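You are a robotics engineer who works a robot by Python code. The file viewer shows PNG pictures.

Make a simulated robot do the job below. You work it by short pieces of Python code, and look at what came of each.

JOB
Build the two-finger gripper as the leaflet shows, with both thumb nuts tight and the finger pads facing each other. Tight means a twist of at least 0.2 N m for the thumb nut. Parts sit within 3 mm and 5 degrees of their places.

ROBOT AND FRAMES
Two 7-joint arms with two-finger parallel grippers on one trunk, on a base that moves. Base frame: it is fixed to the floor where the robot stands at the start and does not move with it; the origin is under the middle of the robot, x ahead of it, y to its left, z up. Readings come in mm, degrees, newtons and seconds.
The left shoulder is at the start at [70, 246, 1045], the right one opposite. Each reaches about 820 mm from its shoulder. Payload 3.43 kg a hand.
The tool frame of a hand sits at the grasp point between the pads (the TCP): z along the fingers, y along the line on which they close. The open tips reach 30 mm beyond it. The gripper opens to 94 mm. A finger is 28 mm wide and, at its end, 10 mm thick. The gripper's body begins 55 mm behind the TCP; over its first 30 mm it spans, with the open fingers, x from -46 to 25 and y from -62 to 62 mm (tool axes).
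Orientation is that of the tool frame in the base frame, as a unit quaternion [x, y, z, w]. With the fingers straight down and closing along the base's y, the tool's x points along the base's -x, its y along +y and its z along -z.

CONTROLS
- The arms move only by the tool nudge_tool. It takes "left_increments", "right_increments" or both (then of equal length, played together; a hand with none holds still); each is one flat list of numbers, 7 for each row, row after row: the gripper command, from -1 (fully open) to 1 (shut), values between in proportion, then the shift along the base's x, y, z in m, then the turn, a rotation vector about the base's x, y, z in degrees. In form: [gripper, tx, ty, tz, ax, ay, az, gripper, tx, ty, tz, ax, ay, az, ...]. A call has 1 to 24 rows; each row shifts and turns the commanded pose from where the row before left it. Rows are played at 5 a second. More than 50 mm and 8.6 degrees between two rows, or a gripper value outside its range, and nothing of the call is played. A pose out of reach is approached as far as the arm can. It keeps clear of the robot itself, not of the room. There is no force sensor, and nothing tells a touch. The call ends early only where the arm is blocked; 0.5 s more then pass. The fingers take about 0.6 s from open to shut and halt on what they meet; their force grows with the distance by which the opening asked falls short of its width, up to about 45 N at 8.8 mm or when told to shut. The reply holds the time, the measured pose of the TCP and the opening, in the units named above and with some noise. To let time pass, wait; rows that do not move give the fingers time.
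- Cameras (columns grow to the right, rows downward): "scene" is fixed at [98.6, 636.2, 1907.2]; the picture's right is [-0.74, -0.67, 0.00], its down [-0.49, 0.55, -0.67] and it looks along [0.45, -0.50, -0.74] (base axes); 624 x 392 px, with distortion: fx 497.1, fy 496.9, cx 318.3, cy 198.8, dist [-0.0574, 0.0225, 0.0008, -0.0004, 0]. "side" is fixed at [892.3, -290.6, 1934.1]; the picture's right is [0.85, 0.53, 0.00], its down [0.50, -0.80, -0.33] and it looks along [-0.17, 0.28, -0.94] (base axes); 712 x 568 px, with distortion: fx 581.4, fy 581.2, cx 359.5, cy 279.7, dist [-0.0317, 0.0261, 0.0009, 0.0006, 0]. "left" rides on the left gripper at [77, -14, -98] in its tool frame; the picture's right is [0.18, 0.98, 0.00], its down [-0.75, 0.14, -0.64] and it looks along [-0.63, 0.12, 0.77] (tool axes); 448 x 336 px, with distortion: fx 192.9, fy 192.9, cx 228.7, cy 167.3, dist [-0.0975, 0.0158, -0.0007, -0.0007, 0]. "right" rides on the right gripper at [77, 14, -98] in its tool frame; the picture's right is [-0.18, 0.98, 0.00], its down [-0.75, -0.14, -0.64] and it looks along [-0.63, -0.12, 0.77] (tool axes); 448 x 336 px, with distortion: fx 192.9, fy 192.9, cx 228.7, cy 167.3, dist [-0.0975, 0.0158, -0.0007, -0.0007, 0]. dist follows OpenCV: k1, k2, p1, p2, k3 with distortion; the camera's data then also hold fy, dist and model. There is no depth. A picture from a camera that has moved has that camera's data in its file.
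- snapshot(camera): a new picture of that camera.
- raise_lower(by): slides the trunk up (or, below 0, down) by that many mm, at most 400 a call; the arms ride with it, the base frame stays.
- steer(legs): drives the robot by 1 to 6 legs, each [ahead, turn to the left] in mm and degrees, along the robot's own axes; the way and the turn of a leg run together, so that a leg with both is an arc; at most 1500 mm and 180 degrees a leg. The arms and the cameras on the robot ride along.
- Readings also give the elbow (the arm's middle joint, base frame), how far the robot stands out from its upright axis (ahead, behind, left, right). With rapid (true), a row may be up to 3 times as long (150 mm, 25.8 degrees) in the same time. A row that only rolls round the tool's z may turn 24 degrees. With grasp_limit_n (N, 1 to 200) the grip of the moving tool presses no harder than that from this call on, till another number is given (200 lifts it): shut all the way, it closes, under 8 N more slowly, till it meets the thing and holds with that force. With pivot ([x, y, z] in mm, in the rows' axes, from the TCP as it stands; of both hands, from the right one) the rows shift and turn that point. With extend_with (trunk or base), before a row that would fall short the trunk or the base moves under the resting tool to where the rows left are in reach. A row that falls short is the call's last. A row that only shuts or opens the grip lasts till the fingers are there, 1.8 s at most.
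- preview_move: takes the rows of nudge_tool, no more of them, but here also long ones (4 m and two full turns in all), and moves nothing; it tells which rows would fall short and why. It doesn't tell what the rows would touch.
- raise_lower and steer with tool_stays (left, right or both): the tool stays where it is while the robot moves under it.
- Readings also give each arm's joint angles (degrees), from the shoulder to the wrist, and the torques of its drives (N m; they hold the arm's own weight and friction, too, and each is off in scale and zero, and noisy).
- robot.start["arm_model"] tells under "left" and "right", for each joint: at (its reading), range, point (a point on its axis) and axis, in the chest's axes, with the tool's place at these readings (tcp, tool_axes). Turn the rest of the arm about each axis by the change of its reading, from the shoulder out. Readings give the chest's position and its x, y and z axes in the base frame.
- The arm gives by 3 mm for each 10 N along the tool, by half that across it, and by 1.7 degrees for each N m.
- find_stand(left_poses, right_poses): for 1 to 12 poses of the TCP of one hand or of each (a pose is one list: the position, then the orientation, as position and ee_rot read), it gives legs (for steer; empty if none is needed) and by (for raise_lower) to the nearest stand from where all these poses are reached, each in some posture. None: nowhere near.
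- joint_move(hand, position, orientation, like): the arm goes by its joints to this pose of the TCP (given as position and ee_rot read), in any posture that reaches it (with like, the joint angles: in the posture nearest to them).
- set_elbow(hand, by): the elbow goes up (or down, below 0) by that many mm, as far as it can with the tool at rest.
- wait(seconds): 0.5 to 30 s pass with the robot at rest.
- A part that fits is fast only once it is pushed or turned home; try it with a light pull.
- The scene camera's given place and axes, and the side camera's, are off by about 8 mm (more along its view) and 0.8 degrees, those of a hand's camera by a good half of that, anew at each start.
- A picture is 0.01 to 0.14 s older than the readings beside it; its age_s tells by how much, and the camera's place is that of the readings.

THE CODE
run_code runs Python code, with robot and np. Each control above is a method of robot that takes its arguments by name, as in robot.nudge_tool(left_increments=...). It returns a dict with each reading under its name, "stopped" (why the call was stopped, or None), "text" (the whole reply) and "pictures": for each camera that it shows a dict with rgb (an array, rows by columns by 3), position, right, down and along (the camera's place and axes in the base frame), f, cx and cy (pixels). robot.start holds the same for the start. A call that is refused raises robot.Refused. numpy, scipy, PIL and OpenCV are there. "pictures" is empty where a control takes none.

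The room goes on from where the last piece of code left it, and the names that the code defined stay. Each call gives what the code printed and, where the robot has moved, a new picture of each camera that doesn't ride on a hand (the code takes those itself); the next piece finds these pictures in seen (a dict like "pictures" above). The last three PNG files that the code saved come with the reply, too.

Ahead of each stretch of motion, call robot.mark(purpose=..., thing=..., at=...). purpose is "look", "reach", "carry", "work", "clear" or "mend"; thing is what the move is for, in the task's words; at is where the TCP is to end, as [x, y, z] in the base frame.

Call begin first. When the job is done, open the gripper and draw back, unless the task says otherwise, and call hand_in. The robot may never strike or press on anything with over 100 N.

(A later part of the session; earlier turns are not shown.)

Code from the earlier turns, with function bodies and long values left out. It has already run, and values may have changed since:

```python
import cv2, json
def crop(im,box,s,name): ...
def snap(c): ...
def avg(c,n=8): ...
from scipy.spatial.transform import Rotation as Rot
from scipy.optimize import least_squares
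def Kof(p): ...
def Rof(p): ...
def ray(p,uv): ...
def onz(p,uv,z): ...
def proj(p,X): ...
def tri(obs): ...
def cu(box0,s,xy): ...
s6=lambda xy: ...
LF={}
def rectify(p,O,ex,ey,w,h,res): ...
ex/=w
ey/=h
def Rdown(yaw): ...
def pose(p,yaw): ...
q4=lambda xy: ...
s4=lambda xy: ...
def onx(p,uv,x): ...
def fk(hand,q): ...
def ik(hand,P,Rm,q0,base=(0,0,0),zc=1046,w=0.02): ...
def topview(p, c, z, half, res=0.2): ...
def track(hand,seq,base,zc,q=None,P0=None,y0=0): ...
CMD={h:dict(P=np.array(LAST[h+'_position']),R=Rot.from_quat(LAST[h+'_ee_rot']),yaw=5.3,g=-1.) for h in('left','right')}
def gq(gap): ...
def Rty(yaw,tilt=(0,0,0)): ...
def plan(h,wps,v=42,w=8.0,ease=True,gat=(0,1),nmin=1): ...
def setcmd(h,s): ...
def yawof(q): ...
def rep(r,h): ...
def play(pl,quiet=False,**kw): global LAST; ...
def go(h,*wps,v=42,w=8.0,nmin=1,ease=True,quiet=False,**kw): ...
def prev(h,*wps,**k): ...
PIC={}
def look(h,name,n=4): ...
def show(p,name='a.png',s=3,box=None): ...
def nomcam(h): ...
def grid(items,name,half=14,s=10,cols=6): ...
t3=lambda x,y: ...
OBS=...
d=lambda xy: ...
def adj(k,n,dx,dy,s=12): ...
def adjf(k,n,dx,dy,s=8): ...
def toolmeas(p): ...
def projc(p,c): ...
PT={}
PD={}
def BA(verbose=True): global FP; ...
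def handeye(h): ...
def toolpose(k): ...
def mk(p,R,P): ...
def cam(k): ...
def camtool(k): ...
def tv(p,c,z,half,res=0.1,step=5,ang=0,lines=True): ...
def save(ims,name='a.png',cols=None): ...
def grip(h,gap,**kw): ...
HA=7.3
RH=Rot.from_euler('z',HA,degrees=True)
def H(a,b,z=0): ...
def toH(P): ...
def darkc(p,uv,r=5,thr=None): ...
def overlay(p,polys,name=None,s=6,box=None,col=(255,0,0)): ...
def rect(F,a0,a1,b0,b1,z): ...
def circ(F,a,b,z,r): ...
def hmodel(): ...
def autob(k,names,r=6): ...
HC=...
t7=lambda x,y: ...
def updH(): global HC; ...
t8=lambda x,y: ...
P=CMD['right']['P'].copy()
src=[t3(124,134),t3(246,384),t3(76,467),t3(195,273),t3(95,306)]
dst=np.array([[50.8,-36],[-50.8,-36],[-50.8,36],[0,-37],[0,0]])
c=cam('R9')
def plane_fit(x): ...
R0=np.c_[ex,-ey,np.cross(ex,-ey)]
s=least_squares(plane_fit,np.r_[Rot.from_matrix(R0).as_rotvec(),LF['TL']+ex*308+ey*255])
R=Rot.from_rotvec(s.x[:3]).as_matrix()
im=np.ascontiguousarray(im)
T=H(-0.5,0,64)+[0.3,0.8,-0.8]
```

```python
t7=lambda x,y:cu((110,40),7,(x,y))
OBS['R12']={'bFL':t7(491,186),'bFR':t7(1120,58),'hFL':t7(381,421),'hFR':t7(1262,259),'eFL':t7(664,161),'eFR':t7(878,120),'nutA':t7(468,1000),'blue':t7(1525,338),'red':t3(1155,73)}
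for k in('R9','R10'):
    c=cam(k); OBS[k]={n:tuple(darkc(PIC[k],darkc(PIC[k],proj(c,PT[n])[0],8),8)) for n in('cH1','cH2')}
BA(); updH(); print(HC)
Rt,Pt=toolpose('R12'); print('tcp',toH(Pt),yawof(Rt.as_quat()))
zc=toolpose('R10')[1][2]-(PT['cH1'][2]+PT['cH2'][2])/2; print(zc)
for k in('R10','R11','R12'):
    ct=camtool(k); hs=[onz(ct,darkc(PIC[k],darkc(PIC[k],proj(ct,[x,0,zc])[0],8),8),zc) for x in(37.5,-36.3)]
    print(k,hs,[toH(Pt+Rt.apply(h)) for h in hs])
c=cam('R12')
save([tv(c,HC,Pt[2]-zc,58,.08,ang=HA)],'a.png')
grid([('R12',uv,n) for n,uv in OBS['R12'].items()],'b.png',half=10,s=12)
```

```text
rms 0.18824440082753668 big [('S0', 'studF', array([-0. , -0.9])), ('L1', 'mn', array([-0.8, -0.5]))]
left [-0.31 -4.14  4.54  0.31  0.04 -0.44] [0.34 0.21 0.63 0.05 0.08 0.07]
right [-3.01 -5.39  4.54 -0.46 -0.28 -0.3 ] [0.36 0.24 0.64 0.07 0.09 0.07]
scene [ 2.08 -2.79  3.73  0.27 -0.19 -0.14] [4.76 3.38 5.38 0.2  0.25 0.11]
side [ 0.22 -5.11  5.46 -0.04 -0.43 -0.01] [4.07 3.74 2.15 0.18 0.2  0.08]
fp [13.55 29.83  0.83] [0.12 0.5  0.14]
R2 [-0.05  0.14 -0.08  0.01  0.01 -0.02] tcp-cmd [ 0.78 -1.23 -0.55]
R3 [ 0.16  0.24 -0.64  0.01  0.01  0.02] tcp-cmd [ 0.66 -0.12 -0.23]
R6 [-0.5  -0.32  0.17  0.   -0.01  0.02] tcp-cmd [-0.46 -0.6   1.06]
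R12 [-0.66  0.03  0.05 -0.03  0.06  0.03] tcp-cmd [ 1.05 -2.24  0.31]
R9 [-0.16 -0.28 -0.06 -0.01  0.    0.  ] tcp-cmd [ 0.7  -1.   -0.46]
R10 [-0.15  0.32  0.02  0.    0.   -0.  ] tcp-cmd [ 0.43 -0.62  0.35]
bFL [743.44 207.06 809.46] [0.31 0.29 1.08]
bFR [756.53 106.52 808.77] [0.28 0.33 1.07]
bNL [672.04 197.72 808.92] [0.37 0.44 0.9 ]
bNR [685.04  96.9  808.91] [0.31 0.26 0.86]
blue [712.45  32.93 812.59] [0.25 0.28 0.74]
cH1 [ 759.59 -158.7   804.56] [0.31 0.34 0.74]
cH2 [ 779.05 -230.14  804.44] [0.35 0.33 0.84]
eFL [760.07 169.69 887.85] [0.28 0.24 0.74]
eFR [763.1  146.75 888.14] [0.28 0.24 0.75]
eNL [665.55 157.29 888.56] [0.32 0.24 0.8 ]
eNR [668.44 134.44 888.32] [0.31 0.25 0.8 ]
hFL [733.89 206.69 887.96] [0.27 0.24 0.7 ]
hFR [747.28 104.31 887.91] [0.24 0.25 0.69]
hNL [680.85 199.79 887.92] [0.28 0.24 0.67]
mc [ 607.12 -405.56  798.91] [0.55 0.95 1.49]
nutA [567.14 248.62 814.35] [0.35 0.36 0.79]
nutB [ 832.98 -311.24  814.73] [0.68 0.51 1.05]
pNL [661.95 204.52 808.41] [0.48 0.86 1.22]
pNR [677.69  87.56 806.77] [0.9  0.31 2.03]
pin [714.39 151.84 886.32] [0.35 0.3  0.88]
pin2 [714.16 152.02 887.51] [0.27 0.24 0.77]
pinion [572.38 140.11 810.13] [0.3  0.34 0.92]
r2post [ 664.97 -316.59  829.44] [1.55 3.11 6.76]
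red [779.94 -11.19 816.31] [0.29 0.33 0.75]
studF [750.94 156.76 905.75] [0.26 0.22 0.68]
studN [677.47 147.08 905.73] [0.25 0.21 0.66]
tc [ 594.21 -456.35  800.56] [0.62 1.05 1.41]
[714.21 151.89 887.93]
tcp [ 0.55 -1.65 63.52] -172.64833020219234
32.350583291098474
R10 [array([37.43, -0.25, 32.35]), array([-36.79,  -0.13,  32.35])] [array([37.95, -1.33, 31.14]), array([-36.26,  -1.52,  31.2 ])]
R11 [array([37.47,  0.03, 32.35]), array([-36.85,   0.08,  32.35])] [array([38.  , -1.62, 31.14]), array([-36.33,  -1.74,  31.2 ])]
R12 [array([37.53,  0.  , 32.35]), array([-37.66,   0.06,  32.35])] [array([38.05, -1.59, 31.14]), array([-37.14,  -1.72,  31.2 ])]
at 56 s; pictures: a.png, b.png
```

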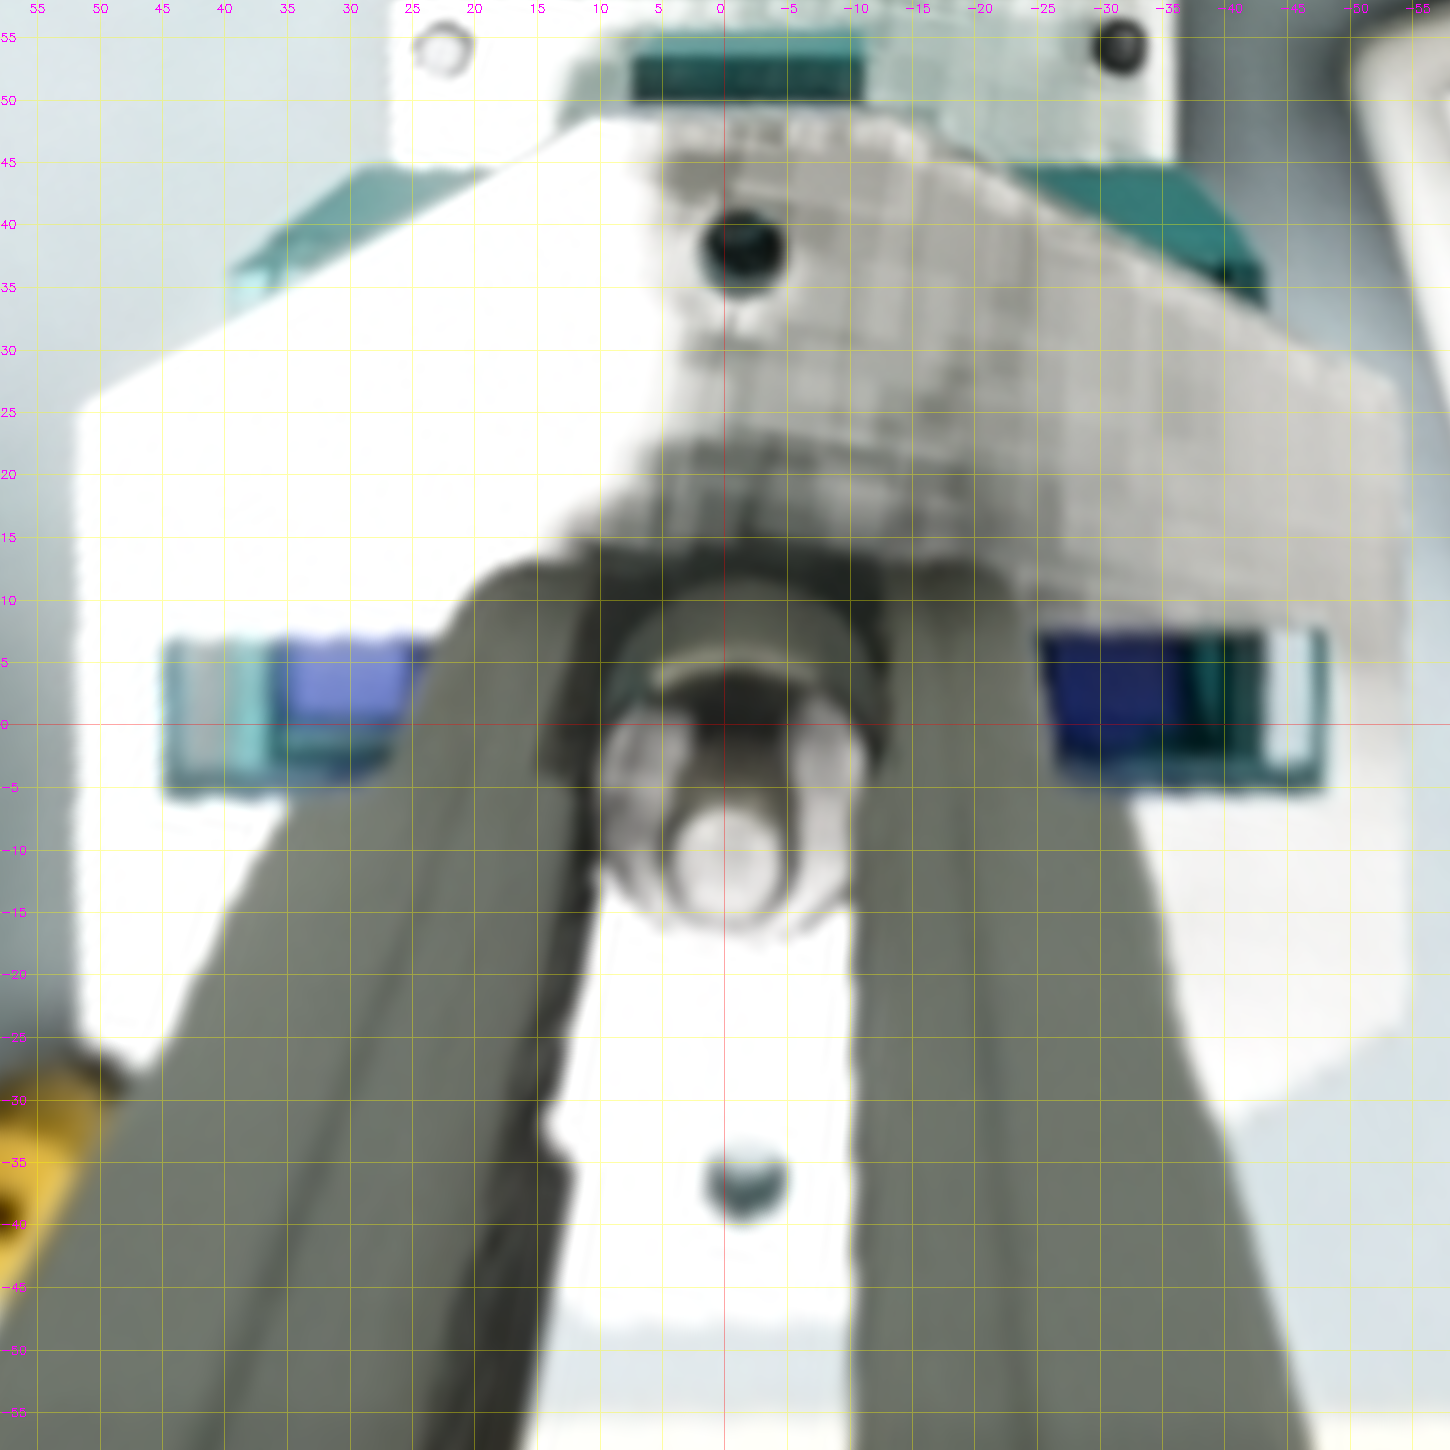

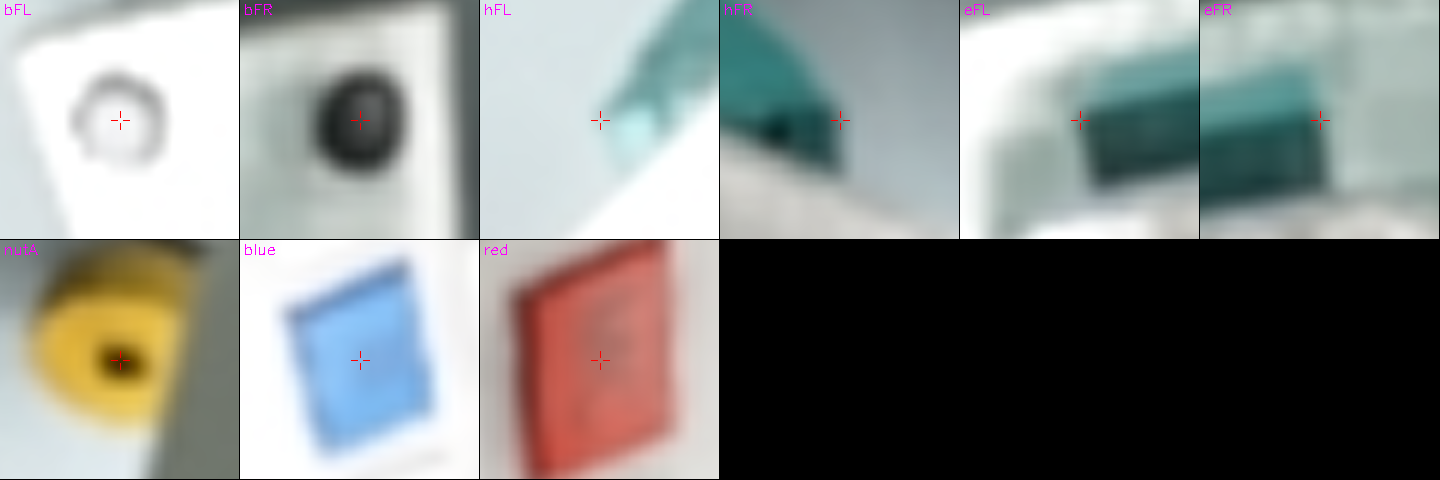

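```python
P=CMD['right']['P']+RH.apply([-0.85,1.65,0])
go('right',(P+[0,0,-2],),(P+[0,0,-8.7],),v=3,ease=False)
look('right','R13')
def locate(k,ref,names,half=7):
    """find features of picture ref again in picture k by warped template matching, then solve the tool pose"""
    c0=cam(ref); OBS[k]={}
    for it in range(2):
        c1=cam(k)
        for n in names:
            X=PT[n]; A=topview(c0,X,X[2],half,.1).astype(np.float32); B=topview(c1,X,X[2],half+4,.1).astype(np.float32)
            m=cv2.matchTemplate(B,A,cv2.TM_CCOEFF_NORMED); _,sc,_,(j,i)=cv2.minMaxLoc(m)
            d=np.array([-(i-40)*.1,-(j-40)*.1,0]); X0=onz(c0,OBS[ref][n],X[2]) if n in OBS.get(ref,{}) else X
            if sc>.75: OBS[k][n]=tuple(proj(c1,X0+d)[0])
            elif it: print('weak',n,round(sc,2))
        pnp(k)
def pnp(k):
    p=PIC[k];R0,P0=toolmeas(p);Rc,tc=handeye(p['hand']);ns=list(OBS[k]);X=np.array([PT[n] for n in ns]);U=np.array([OBS[k][n] for n in ns])
    def f(x):
        Rt=Rot.from_rotvec(np.radians(x[3:]))*R0; R=(Rt*Rc).as_matrix(); P=P0+x[:3]+Rt.apply(tc)
        return np.r_[((projc(p,(X-P)@R)-U)/.25).ravel(),x/np.r_[[.55]*3,[.07]*3]]
    s=least_squares(f,np.zeros(6),loss='soft_l1',f_scale=2); PD[k]=s.x
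    p['res']={n:(e*.25).round(1).tolist() for n,e in zip(ns,s.fun[:-6].reshape(-1,2))}
locate('R13','R12',['bFL','bFR','blue','red','nutA'],6); print(PIC['R13']['res'])
Rt,Pt=toolpose('R13'); print('tcp',toH(Pt),yawof(Rt.as_quat()),'cover',toH(Pt+Rt.apply([.3,.05,zc])))
c=cam('R13')
save([tv(c,HC,Pt[2]-zc,58,.08,ang=HA)],'a.png')
```

```text
right t 57.3 cmd [712.9 154.1 942.4] 187.3 err [ 1.  -1.5  1.6] [-0.  -0.  -0.1] gap 20.6 q [91.1, 1.0, 86.2, 78.5, -55.2, -104.6, -71.6] tq [16.52, -0.49, 8.56, -0.57, -0.06, 0.06, 0.1] 
{'bFL': [-0.0, -0.0], 'bFR': [-0.0, 0.3], 'blue': [0.3, -0.1], 'red': [-0.2, -0.1], 'nutA': [0.1, -0.2]}
tcp [-0.36  0.59 54.36] -172.70783607145566 cover [-0.05  0.55 22.01]
at 57 s; pictures: scene, side, a.png
```

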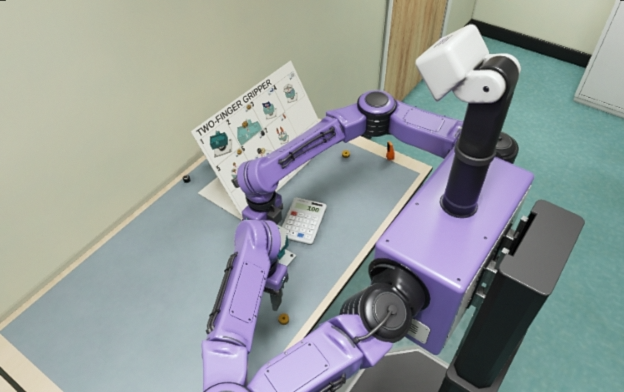

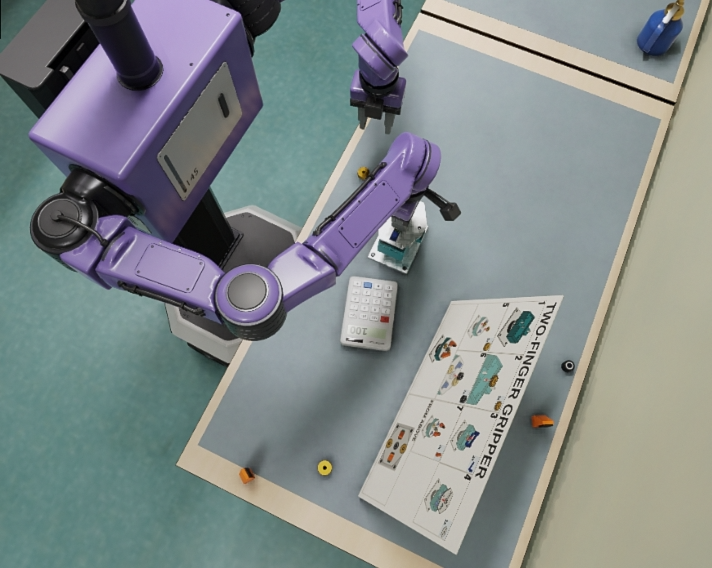

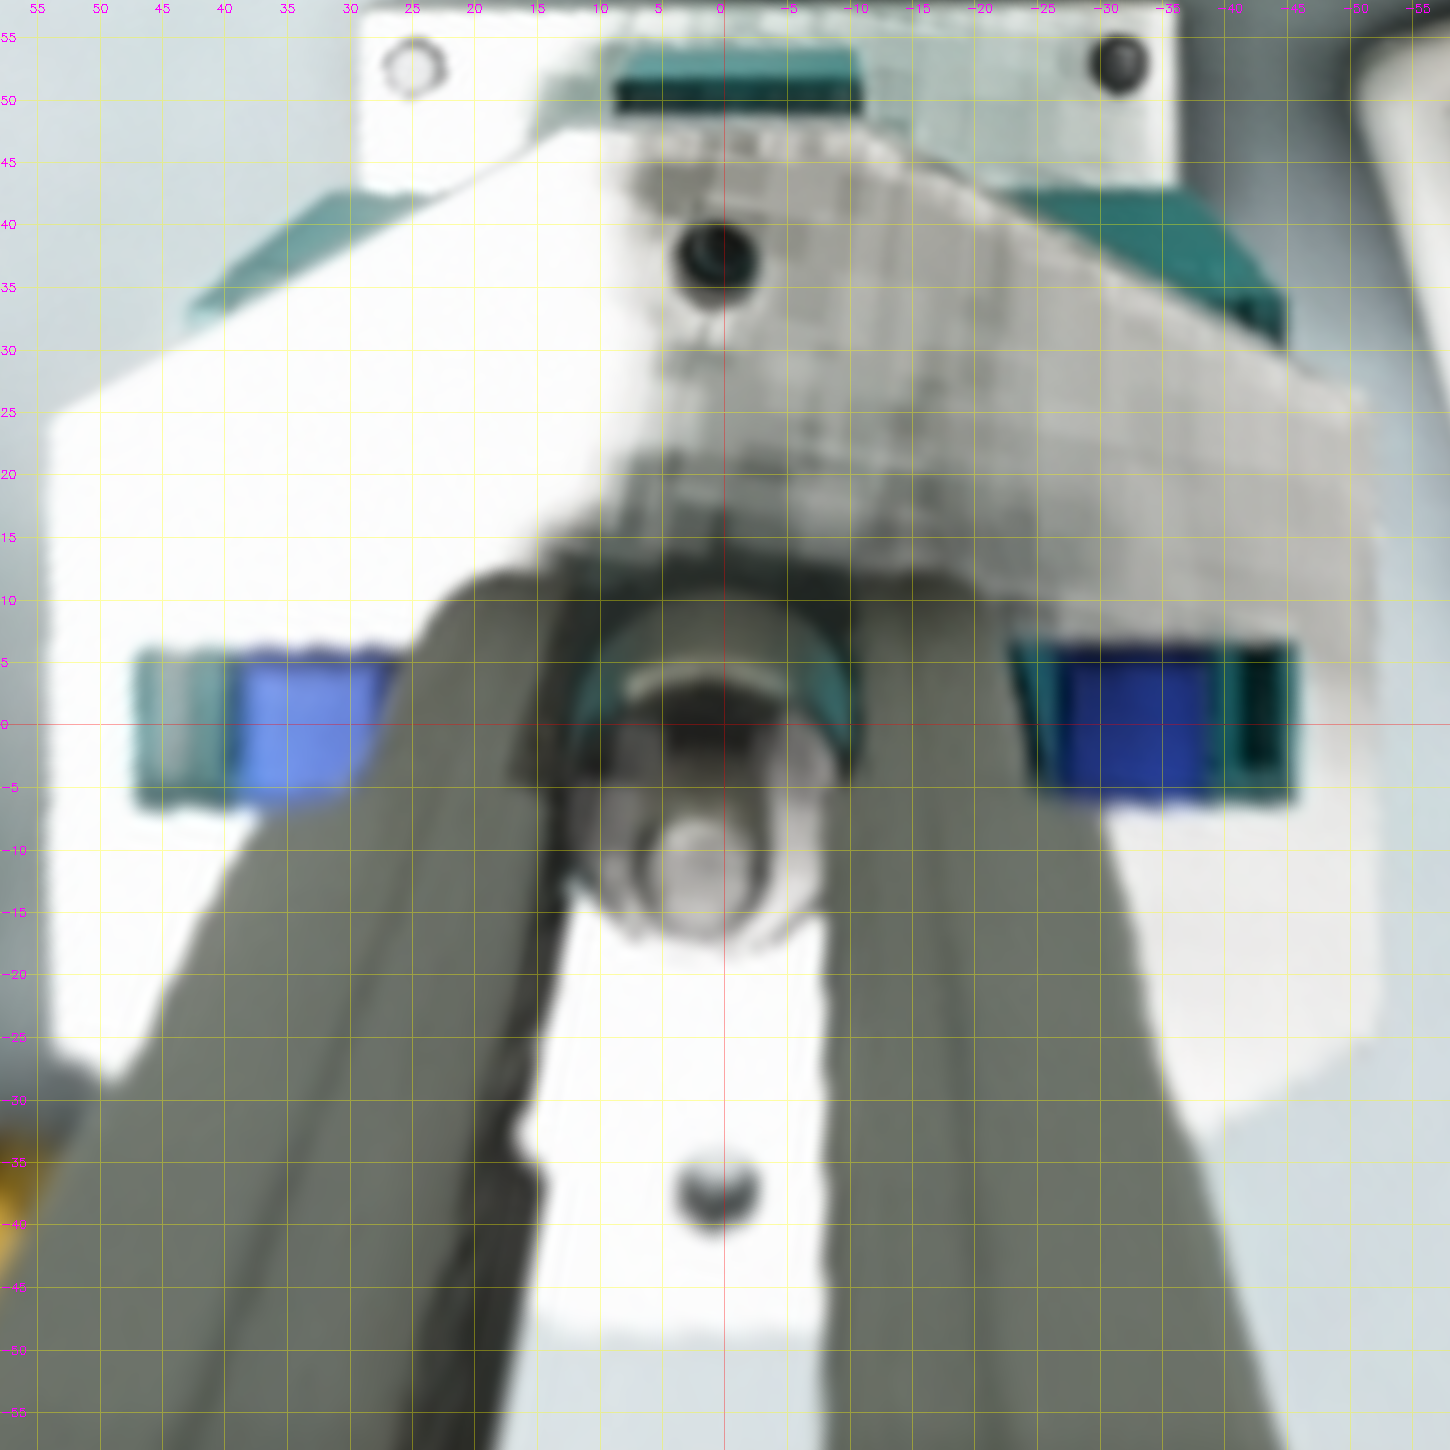

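```python
P=CMD['right']['P']+RH.apply([0.05,-0.45,0])
r=go('right',(P+[0,0,-1],),(P+[0,0,-7],),v=2.5,ease=False)
if r['right_position'][2]-CMD['right']['P'][2]<2.8:
    go('right',(P+[0,0,-19.8],),v=4,ease=False)
look('right','R14')
locate('R14','R12',['bFL','bFR','blue','red'],6); print(PIC['R14']['res'])
Rt,Pt=toolpose('R14'); print('tcp',toH(Pt),yawof(Rt.as_quat()),'cover',toH(Pt+Rt.apply([.3,.05,zc])))
c=cam('R14')
save([tv(c,HC,Pt[2]-zc,58,.08,ang=HA)],'a.png')
```

```text
right t 58.3 cmd [713.  153.7 935.4] 187.3 err [ 1.9 -1.8  1. ] [ 0.1  0.  -0.1] gap 20.6 q [90.5, 1.1, 85.7, 78.5, -56.2, -103.7, -72.0] tq [16.68, -0.27, 8.82, -0.51, -0.11, 0.06, 0.1] 
right t 59.4 cmd [713.  153.7 922.6] 187.3 err [ 1.9 -0.8  3. ] [ 0.  -0.1 -0.1] gap 20.6 q [89.7, 0.8, 85.0, 78.2, -57.4, -102.5, -72.6] tq [14.43, -0.42, 7.02, 0.22, 0.01, 0.36, 0.1] 
{'bFL': [0.1, 0.0], 'bFR': [-0.1, 0.2], 'blue': [0.5, -0.2], 'red': [-0.2, -0.0]}
tcp [-0.61  0.6  37.05] -172.76230826836778 cover [-0.28  0.52  4.7 ]
at 59 s; pictures: scene, side, a.png
```

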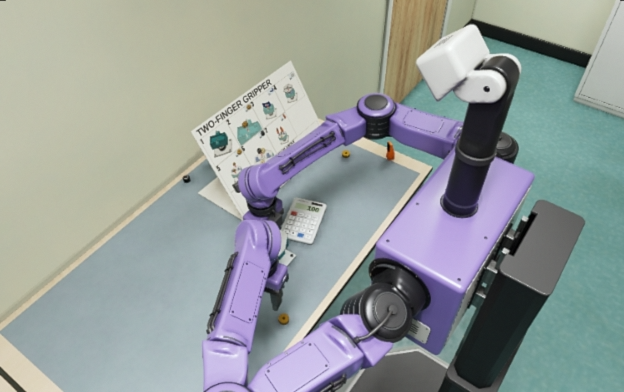

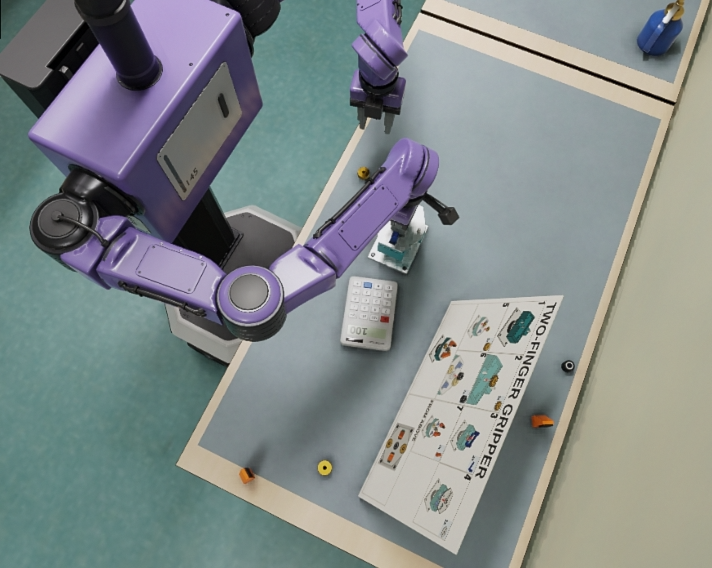

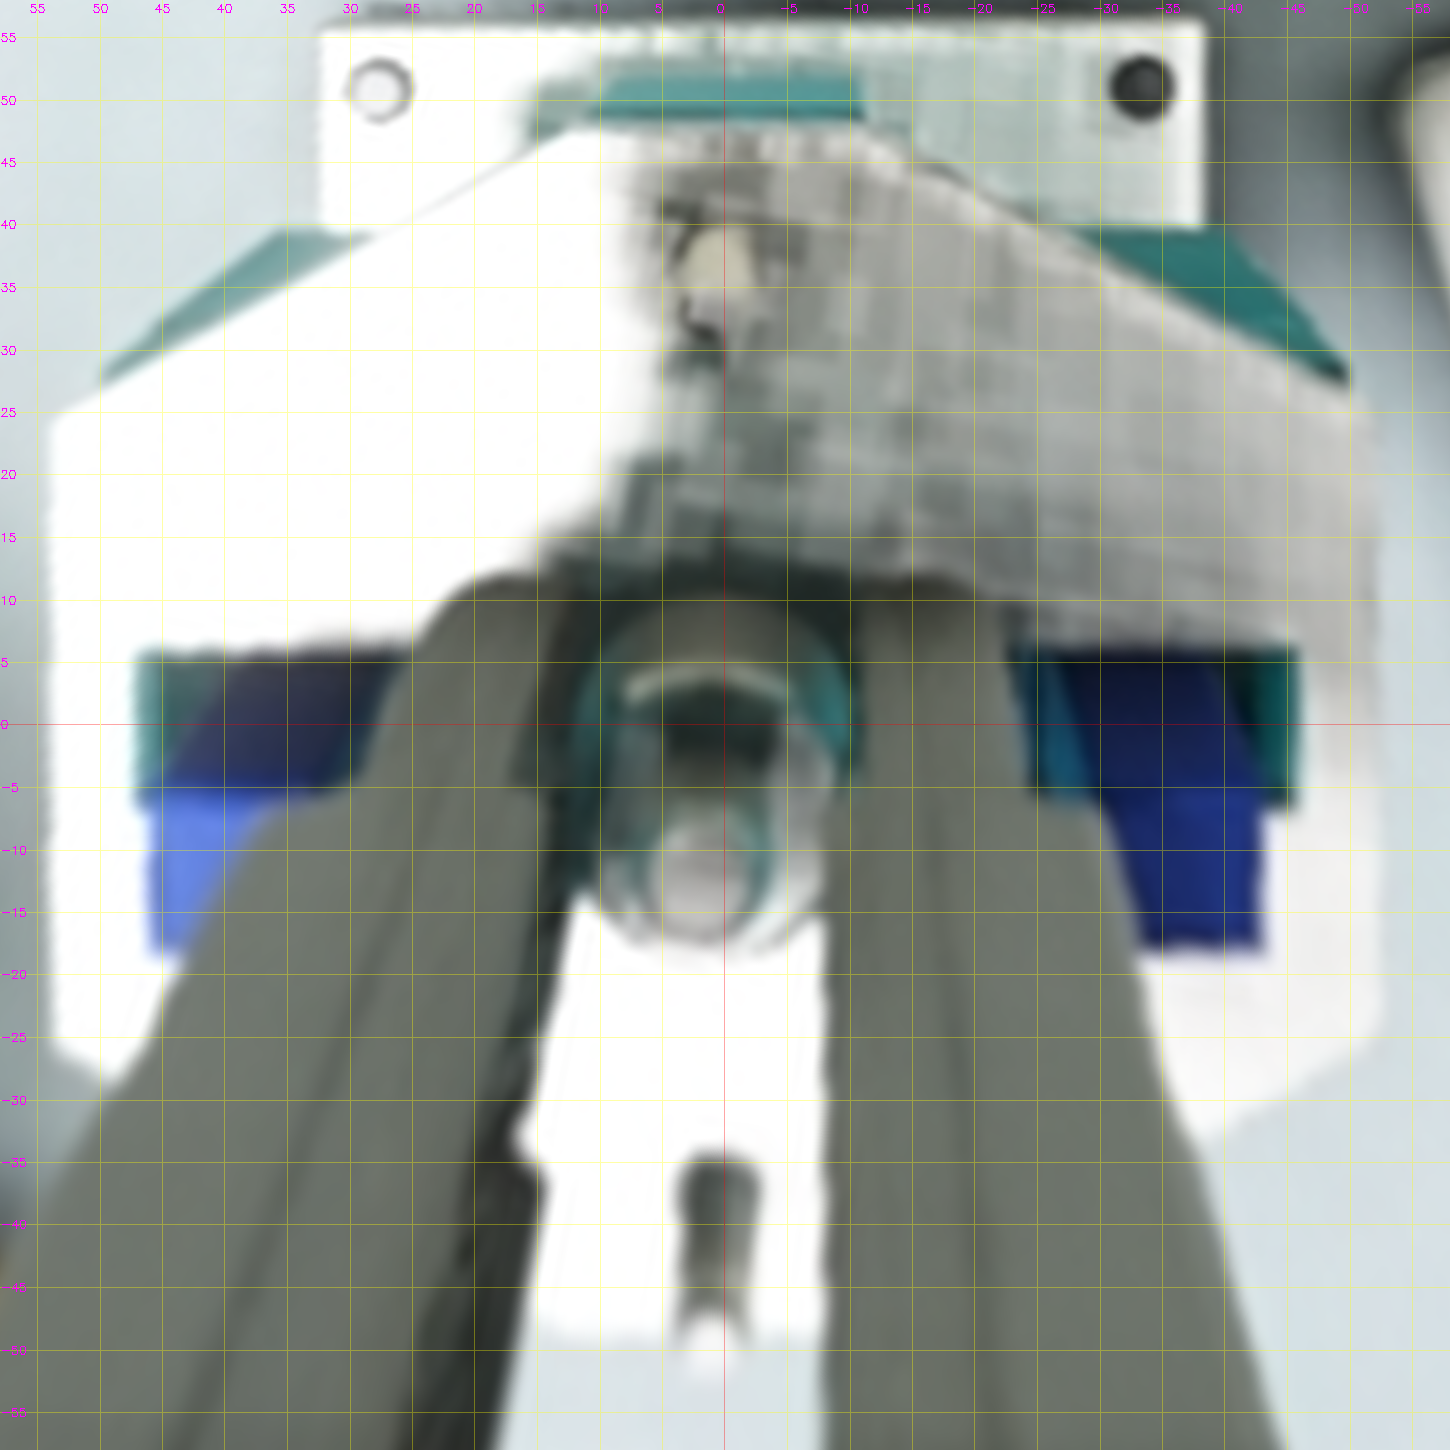

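```python
P=CMD['right']['P'].copy()
robot.mark(purpose='clear',thing='cover',at=list(P+[0,0,45]))
go('right',(P+[0,0,1.8],None,27),nmin=2,quiet=True)
go('right',(P+[0,0,45],),v=22,quiet=True)
look('right','R15')
robot.mark(purpose='reach',thing='thumb nuts',at=[567,249,838])
play({'right':plan('right',[((730,100,985),186),((810,-280,940),165,40),((832.3,-310.4,885),160,40)]),'left':plan('left',[((568,262,935),290),((568,248.6,880),290,40)],v=15)})
look('right','R16');look('left','L19')
save([cv2.resize(PIC[k]['rgb'],None,fx=2,fy=2,interpolation=cv2.INTER_CUBIC) for k in('R15','R16','L19')],'a.png',2)
save([tv(cam('R16'),PT['nutB'],PT['nutB'][2],25,.06),tv(cam('L19'),PT['nutA'],PT['nutA'][2],25,.06)],'b.png')
print(toolpose('R16')[1],toolpose('L19')[1])
```

```text
right t 65.2 cmd [ 832.3 -310.4  885. ] 160.0 err [-0.5 -1.4 -0.3] [-0.1  0.1  0.2] gap 39.9 q [83.9, 63.1, 86.8, 88.4, -62.9, -97.6, -99.5] tq [14.38, 0.91, 8.83, 0.13, -0.1, 0.07, 0.1] 
left t 65.2 cmd [568.  248.6 880. ] 290.0 err [-0.4  0.3  0.2] [-0.  -0.  -0.2] gap 40.0 q [104.4, 68.1, 59.0, 140.7, 53.4, 89.1, 150.9] tq [9.75, -1.88, 8.38, 1.5, -0.05, 0.06, 0.12] 
[ 831.85 -311.81  884.27] [566.51 248.92 880.29]
at 65 s; pictures: scene, side, a.png, b.png
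```

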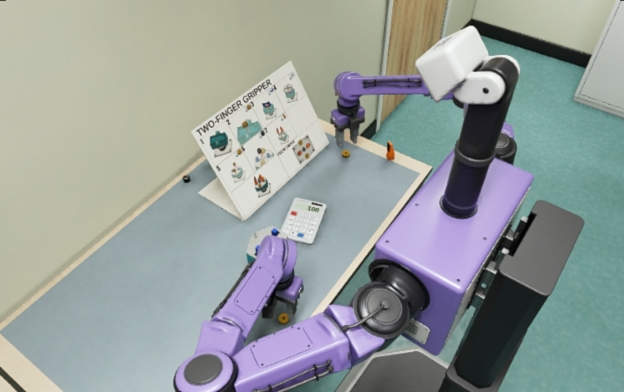

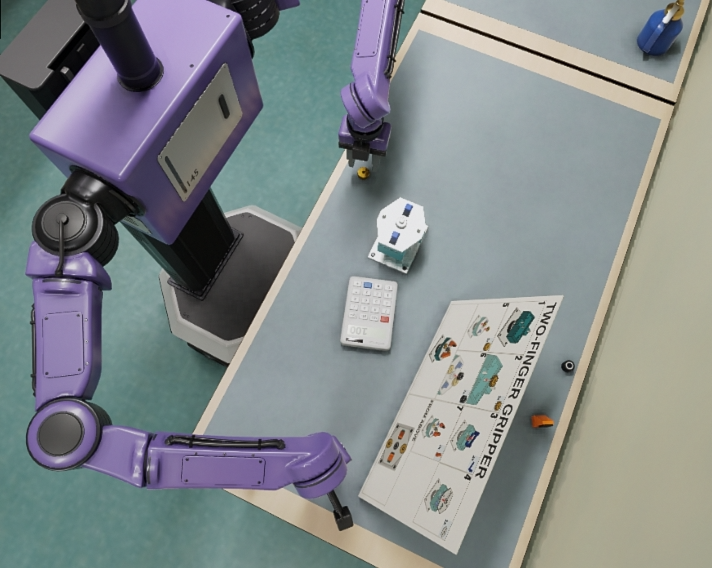

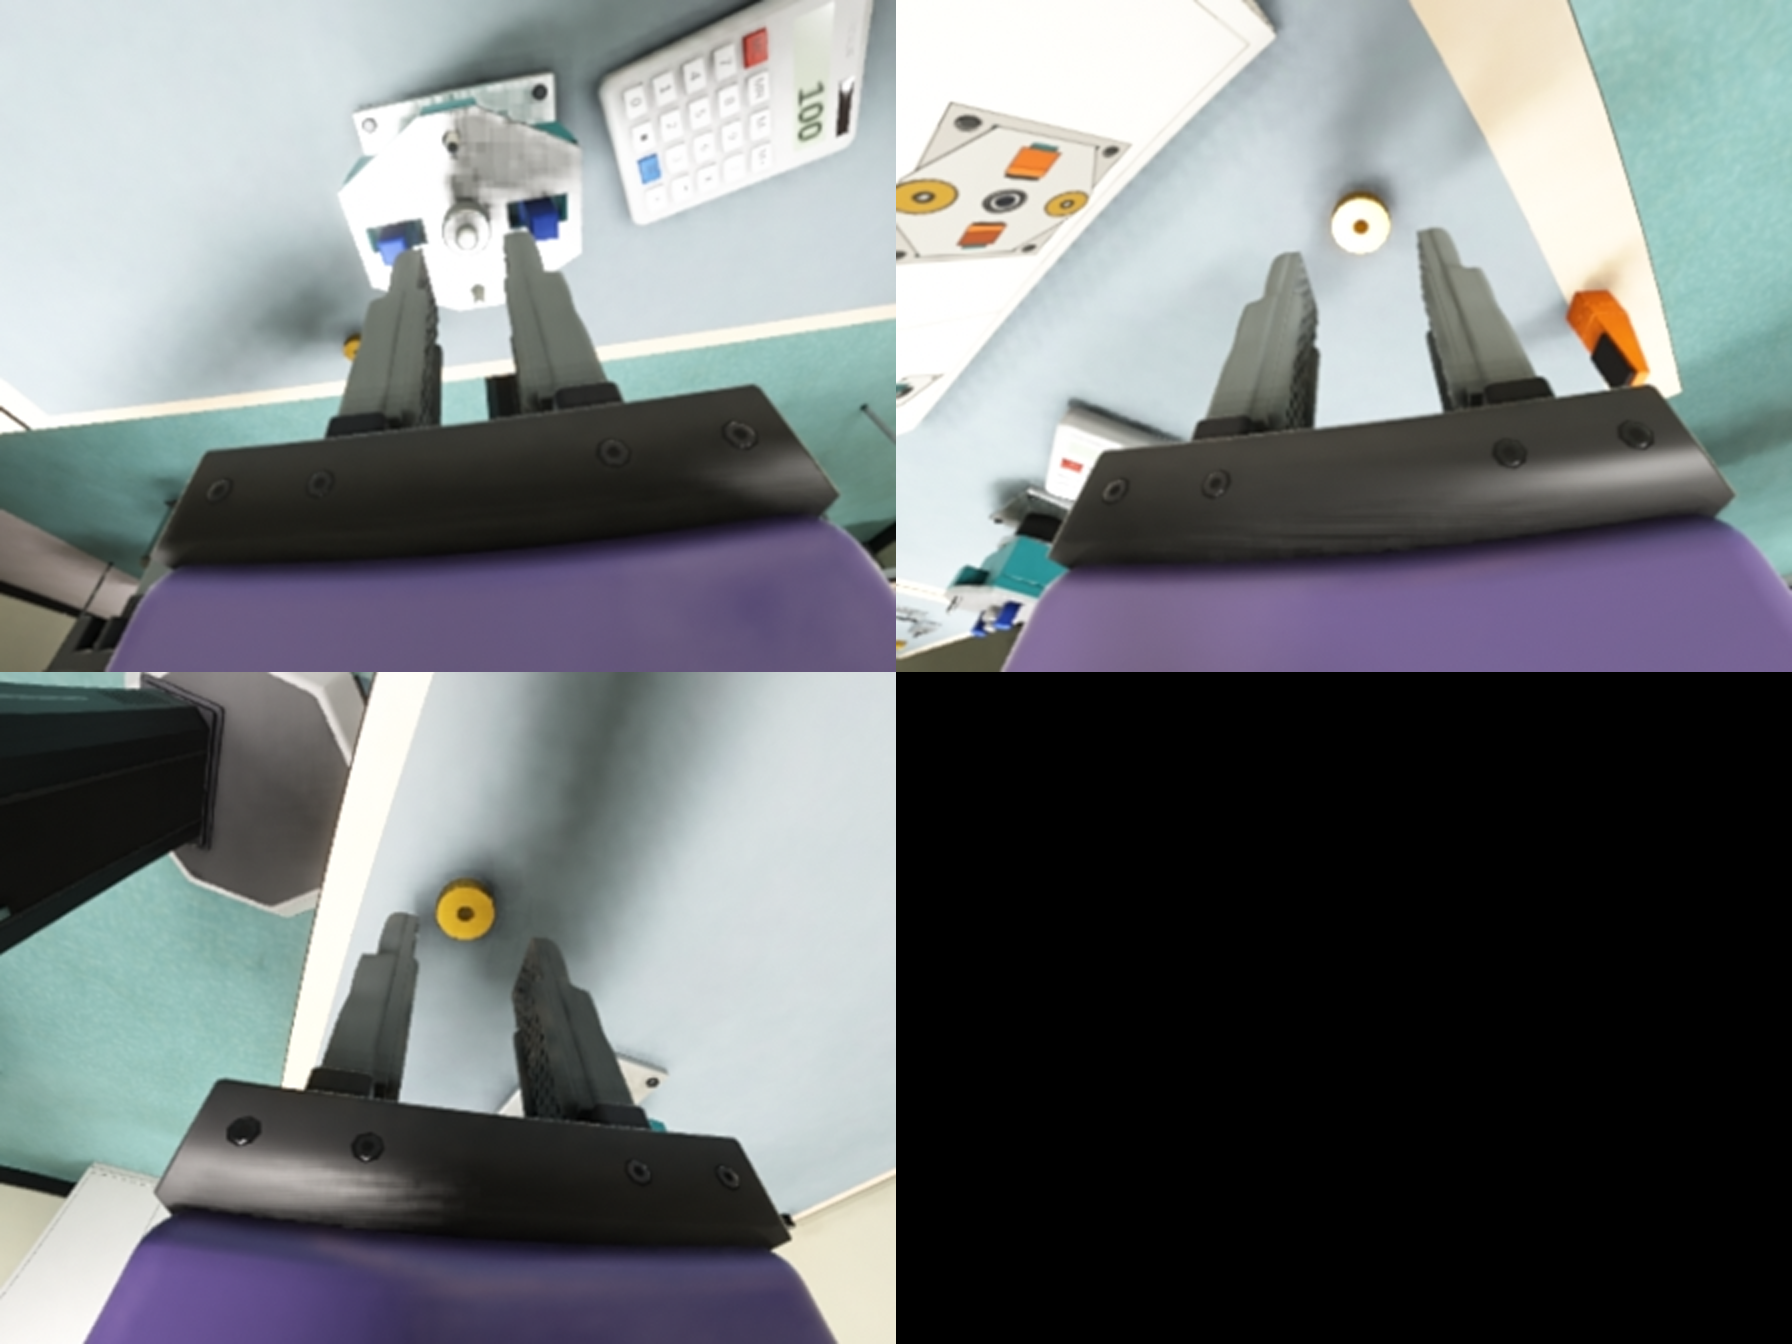

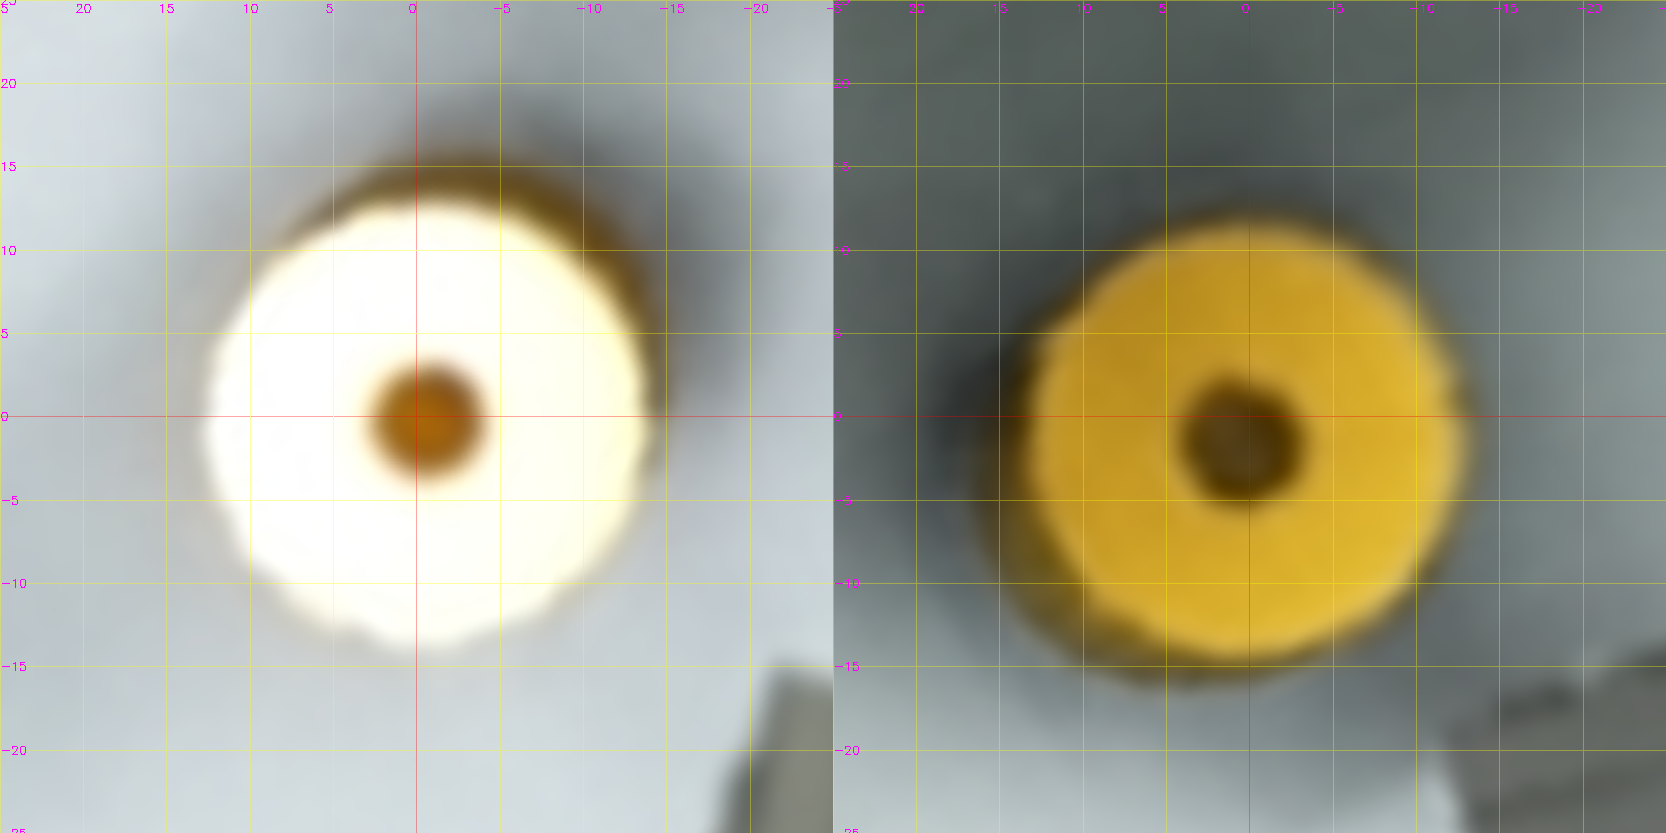

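```python
play({'left':plan('left',[((567,248.6,838.2),)],v=18),'right':plan('right',[((833,-310.5,839),)],v=18)},quiet=True)
play({'left':plan('left',[(None,None,0)]),'right':plan('right',[(None,None,0)])},grasp_limit_n=22)
look('left','L20');look('right','R17')
def nutin(k,z):
    ct=camtool(k); return onz(ct,darkc(PIC[k],darkc(PIC[k],proj(ct,[0,0,z])[0],9),9),z)
zA=toolpose('L20')[1][2]-PT['nutA'][2]; zB=toolpose('R17')[1][2]-PT['nutB'][2]
print(zA,zB,nutin('L20',zA),nutin('R17',zB))
save([tv(camtool('L20'),(0,0),zA,25,.06),tv(camtool('R17'),(0,0),zB,25,.06)],'b.png')
prev('left',((570,246,900),292),((640,175,965),298),(H(-37,0,75),300),(H(-37,0,58),300),(H(-37,0,55),0))
```

```text
left t 67.7 cmd [567.  248.6 838.2] 290.0 err [0.1 1.1 0. ] [-0.   0.2 -0.2] gap 25.0 q [98.8, 65.7, 56.0, 137.9, 48.7, 83.1, 154.6] tq [9.87, -1.93, 8.31, 2.24, -0.03, 0.1, 0.1] 
right t 67.7 cmd [ 833.  -310.5  839. ] 160.0 err [ 0.9 -1.  -0.6] [-0.1  0.1  0.2] gap 25.3 q [80.2, 61.2, 84.4, 85.6, -67.2, -90.1, -103.1] tq [15.59, 1.79, 8.69, 0.09, -0.02, 0.0, 0.14] 
23.4708340172142 23.81764671654298 [-0.42 -0.1  23.47] [ 1.64 -1.55 23.82]
every row is in reach
at 68 s; pictures: scene, side, b.png
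```

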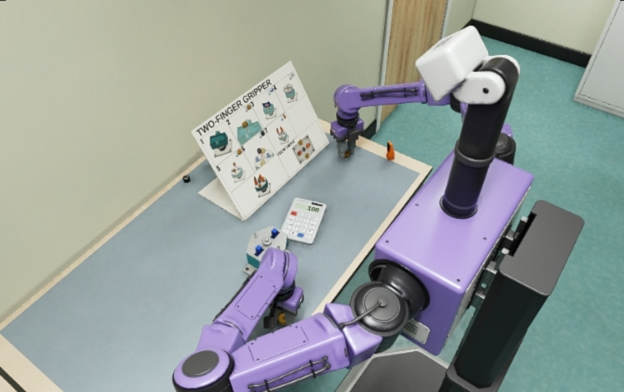

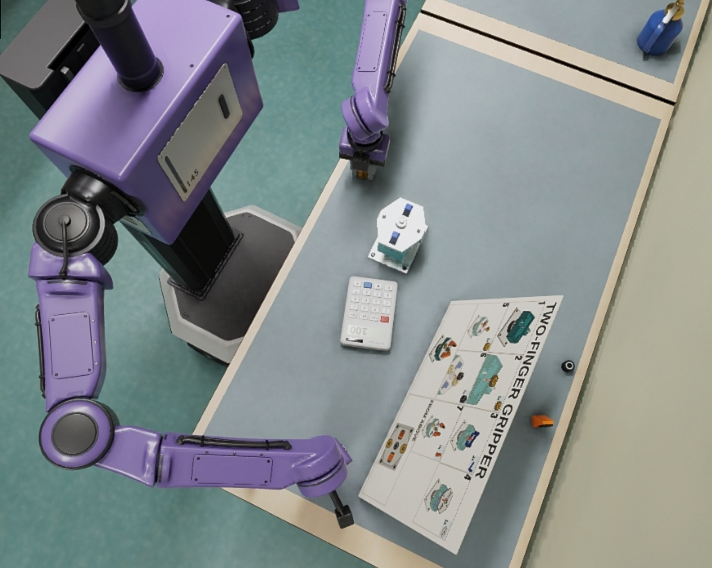

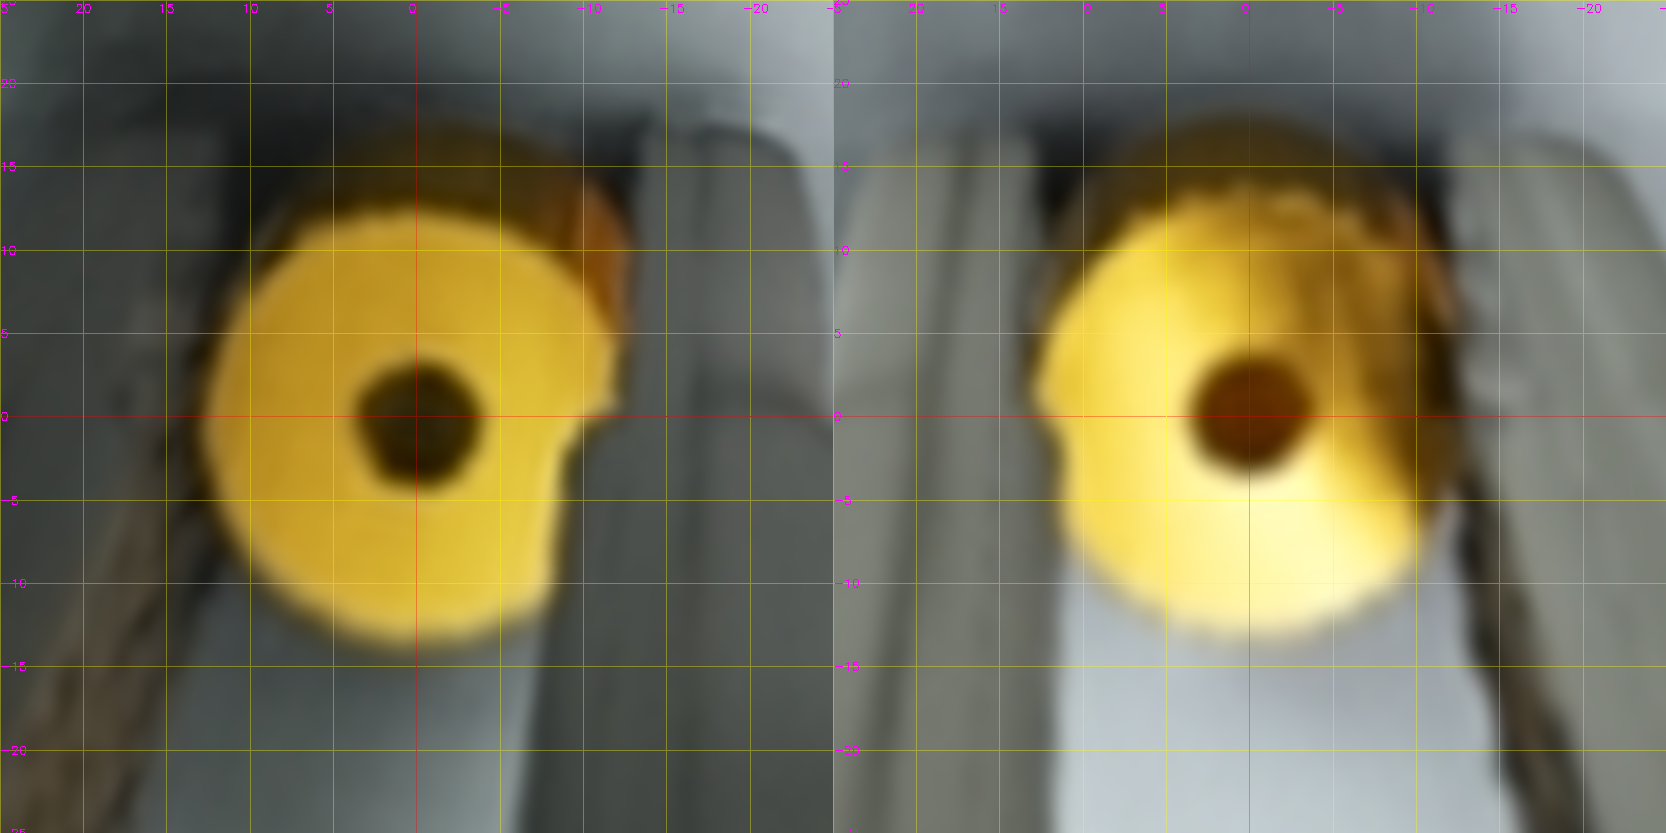

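```python
robot.mark(purpose='carry',thing='thumb nut (near stud)',at=list(H(-37,0,54)))
T=H(-37,0,60)+[0.9,0.2,-0.7]
go('left',((570,246,900),292),((640,178,968),299),((T[0],T[1],965),302),(T,302))
look('left','L21'); show('L21','a.png')
overlay(cam('L21'),hmodel(),'b.png',7,(150,20,390,220));
```

```text
left t 69.7 cmd [678.4 147.4 947.2] 302.0 err [-2.1  1.1 -0.2] [ 0.1 -0.1  0. ] gap 25.0 q [104.3, 39.1, 74.8, 115.7, 68.4, 95.6, 162.4] tq [14.25, -0.14, 10.25, -1.09, -0.09, -0.03, 0.07]
at 70 s; pictures: scene, side, a.png, b.png
```

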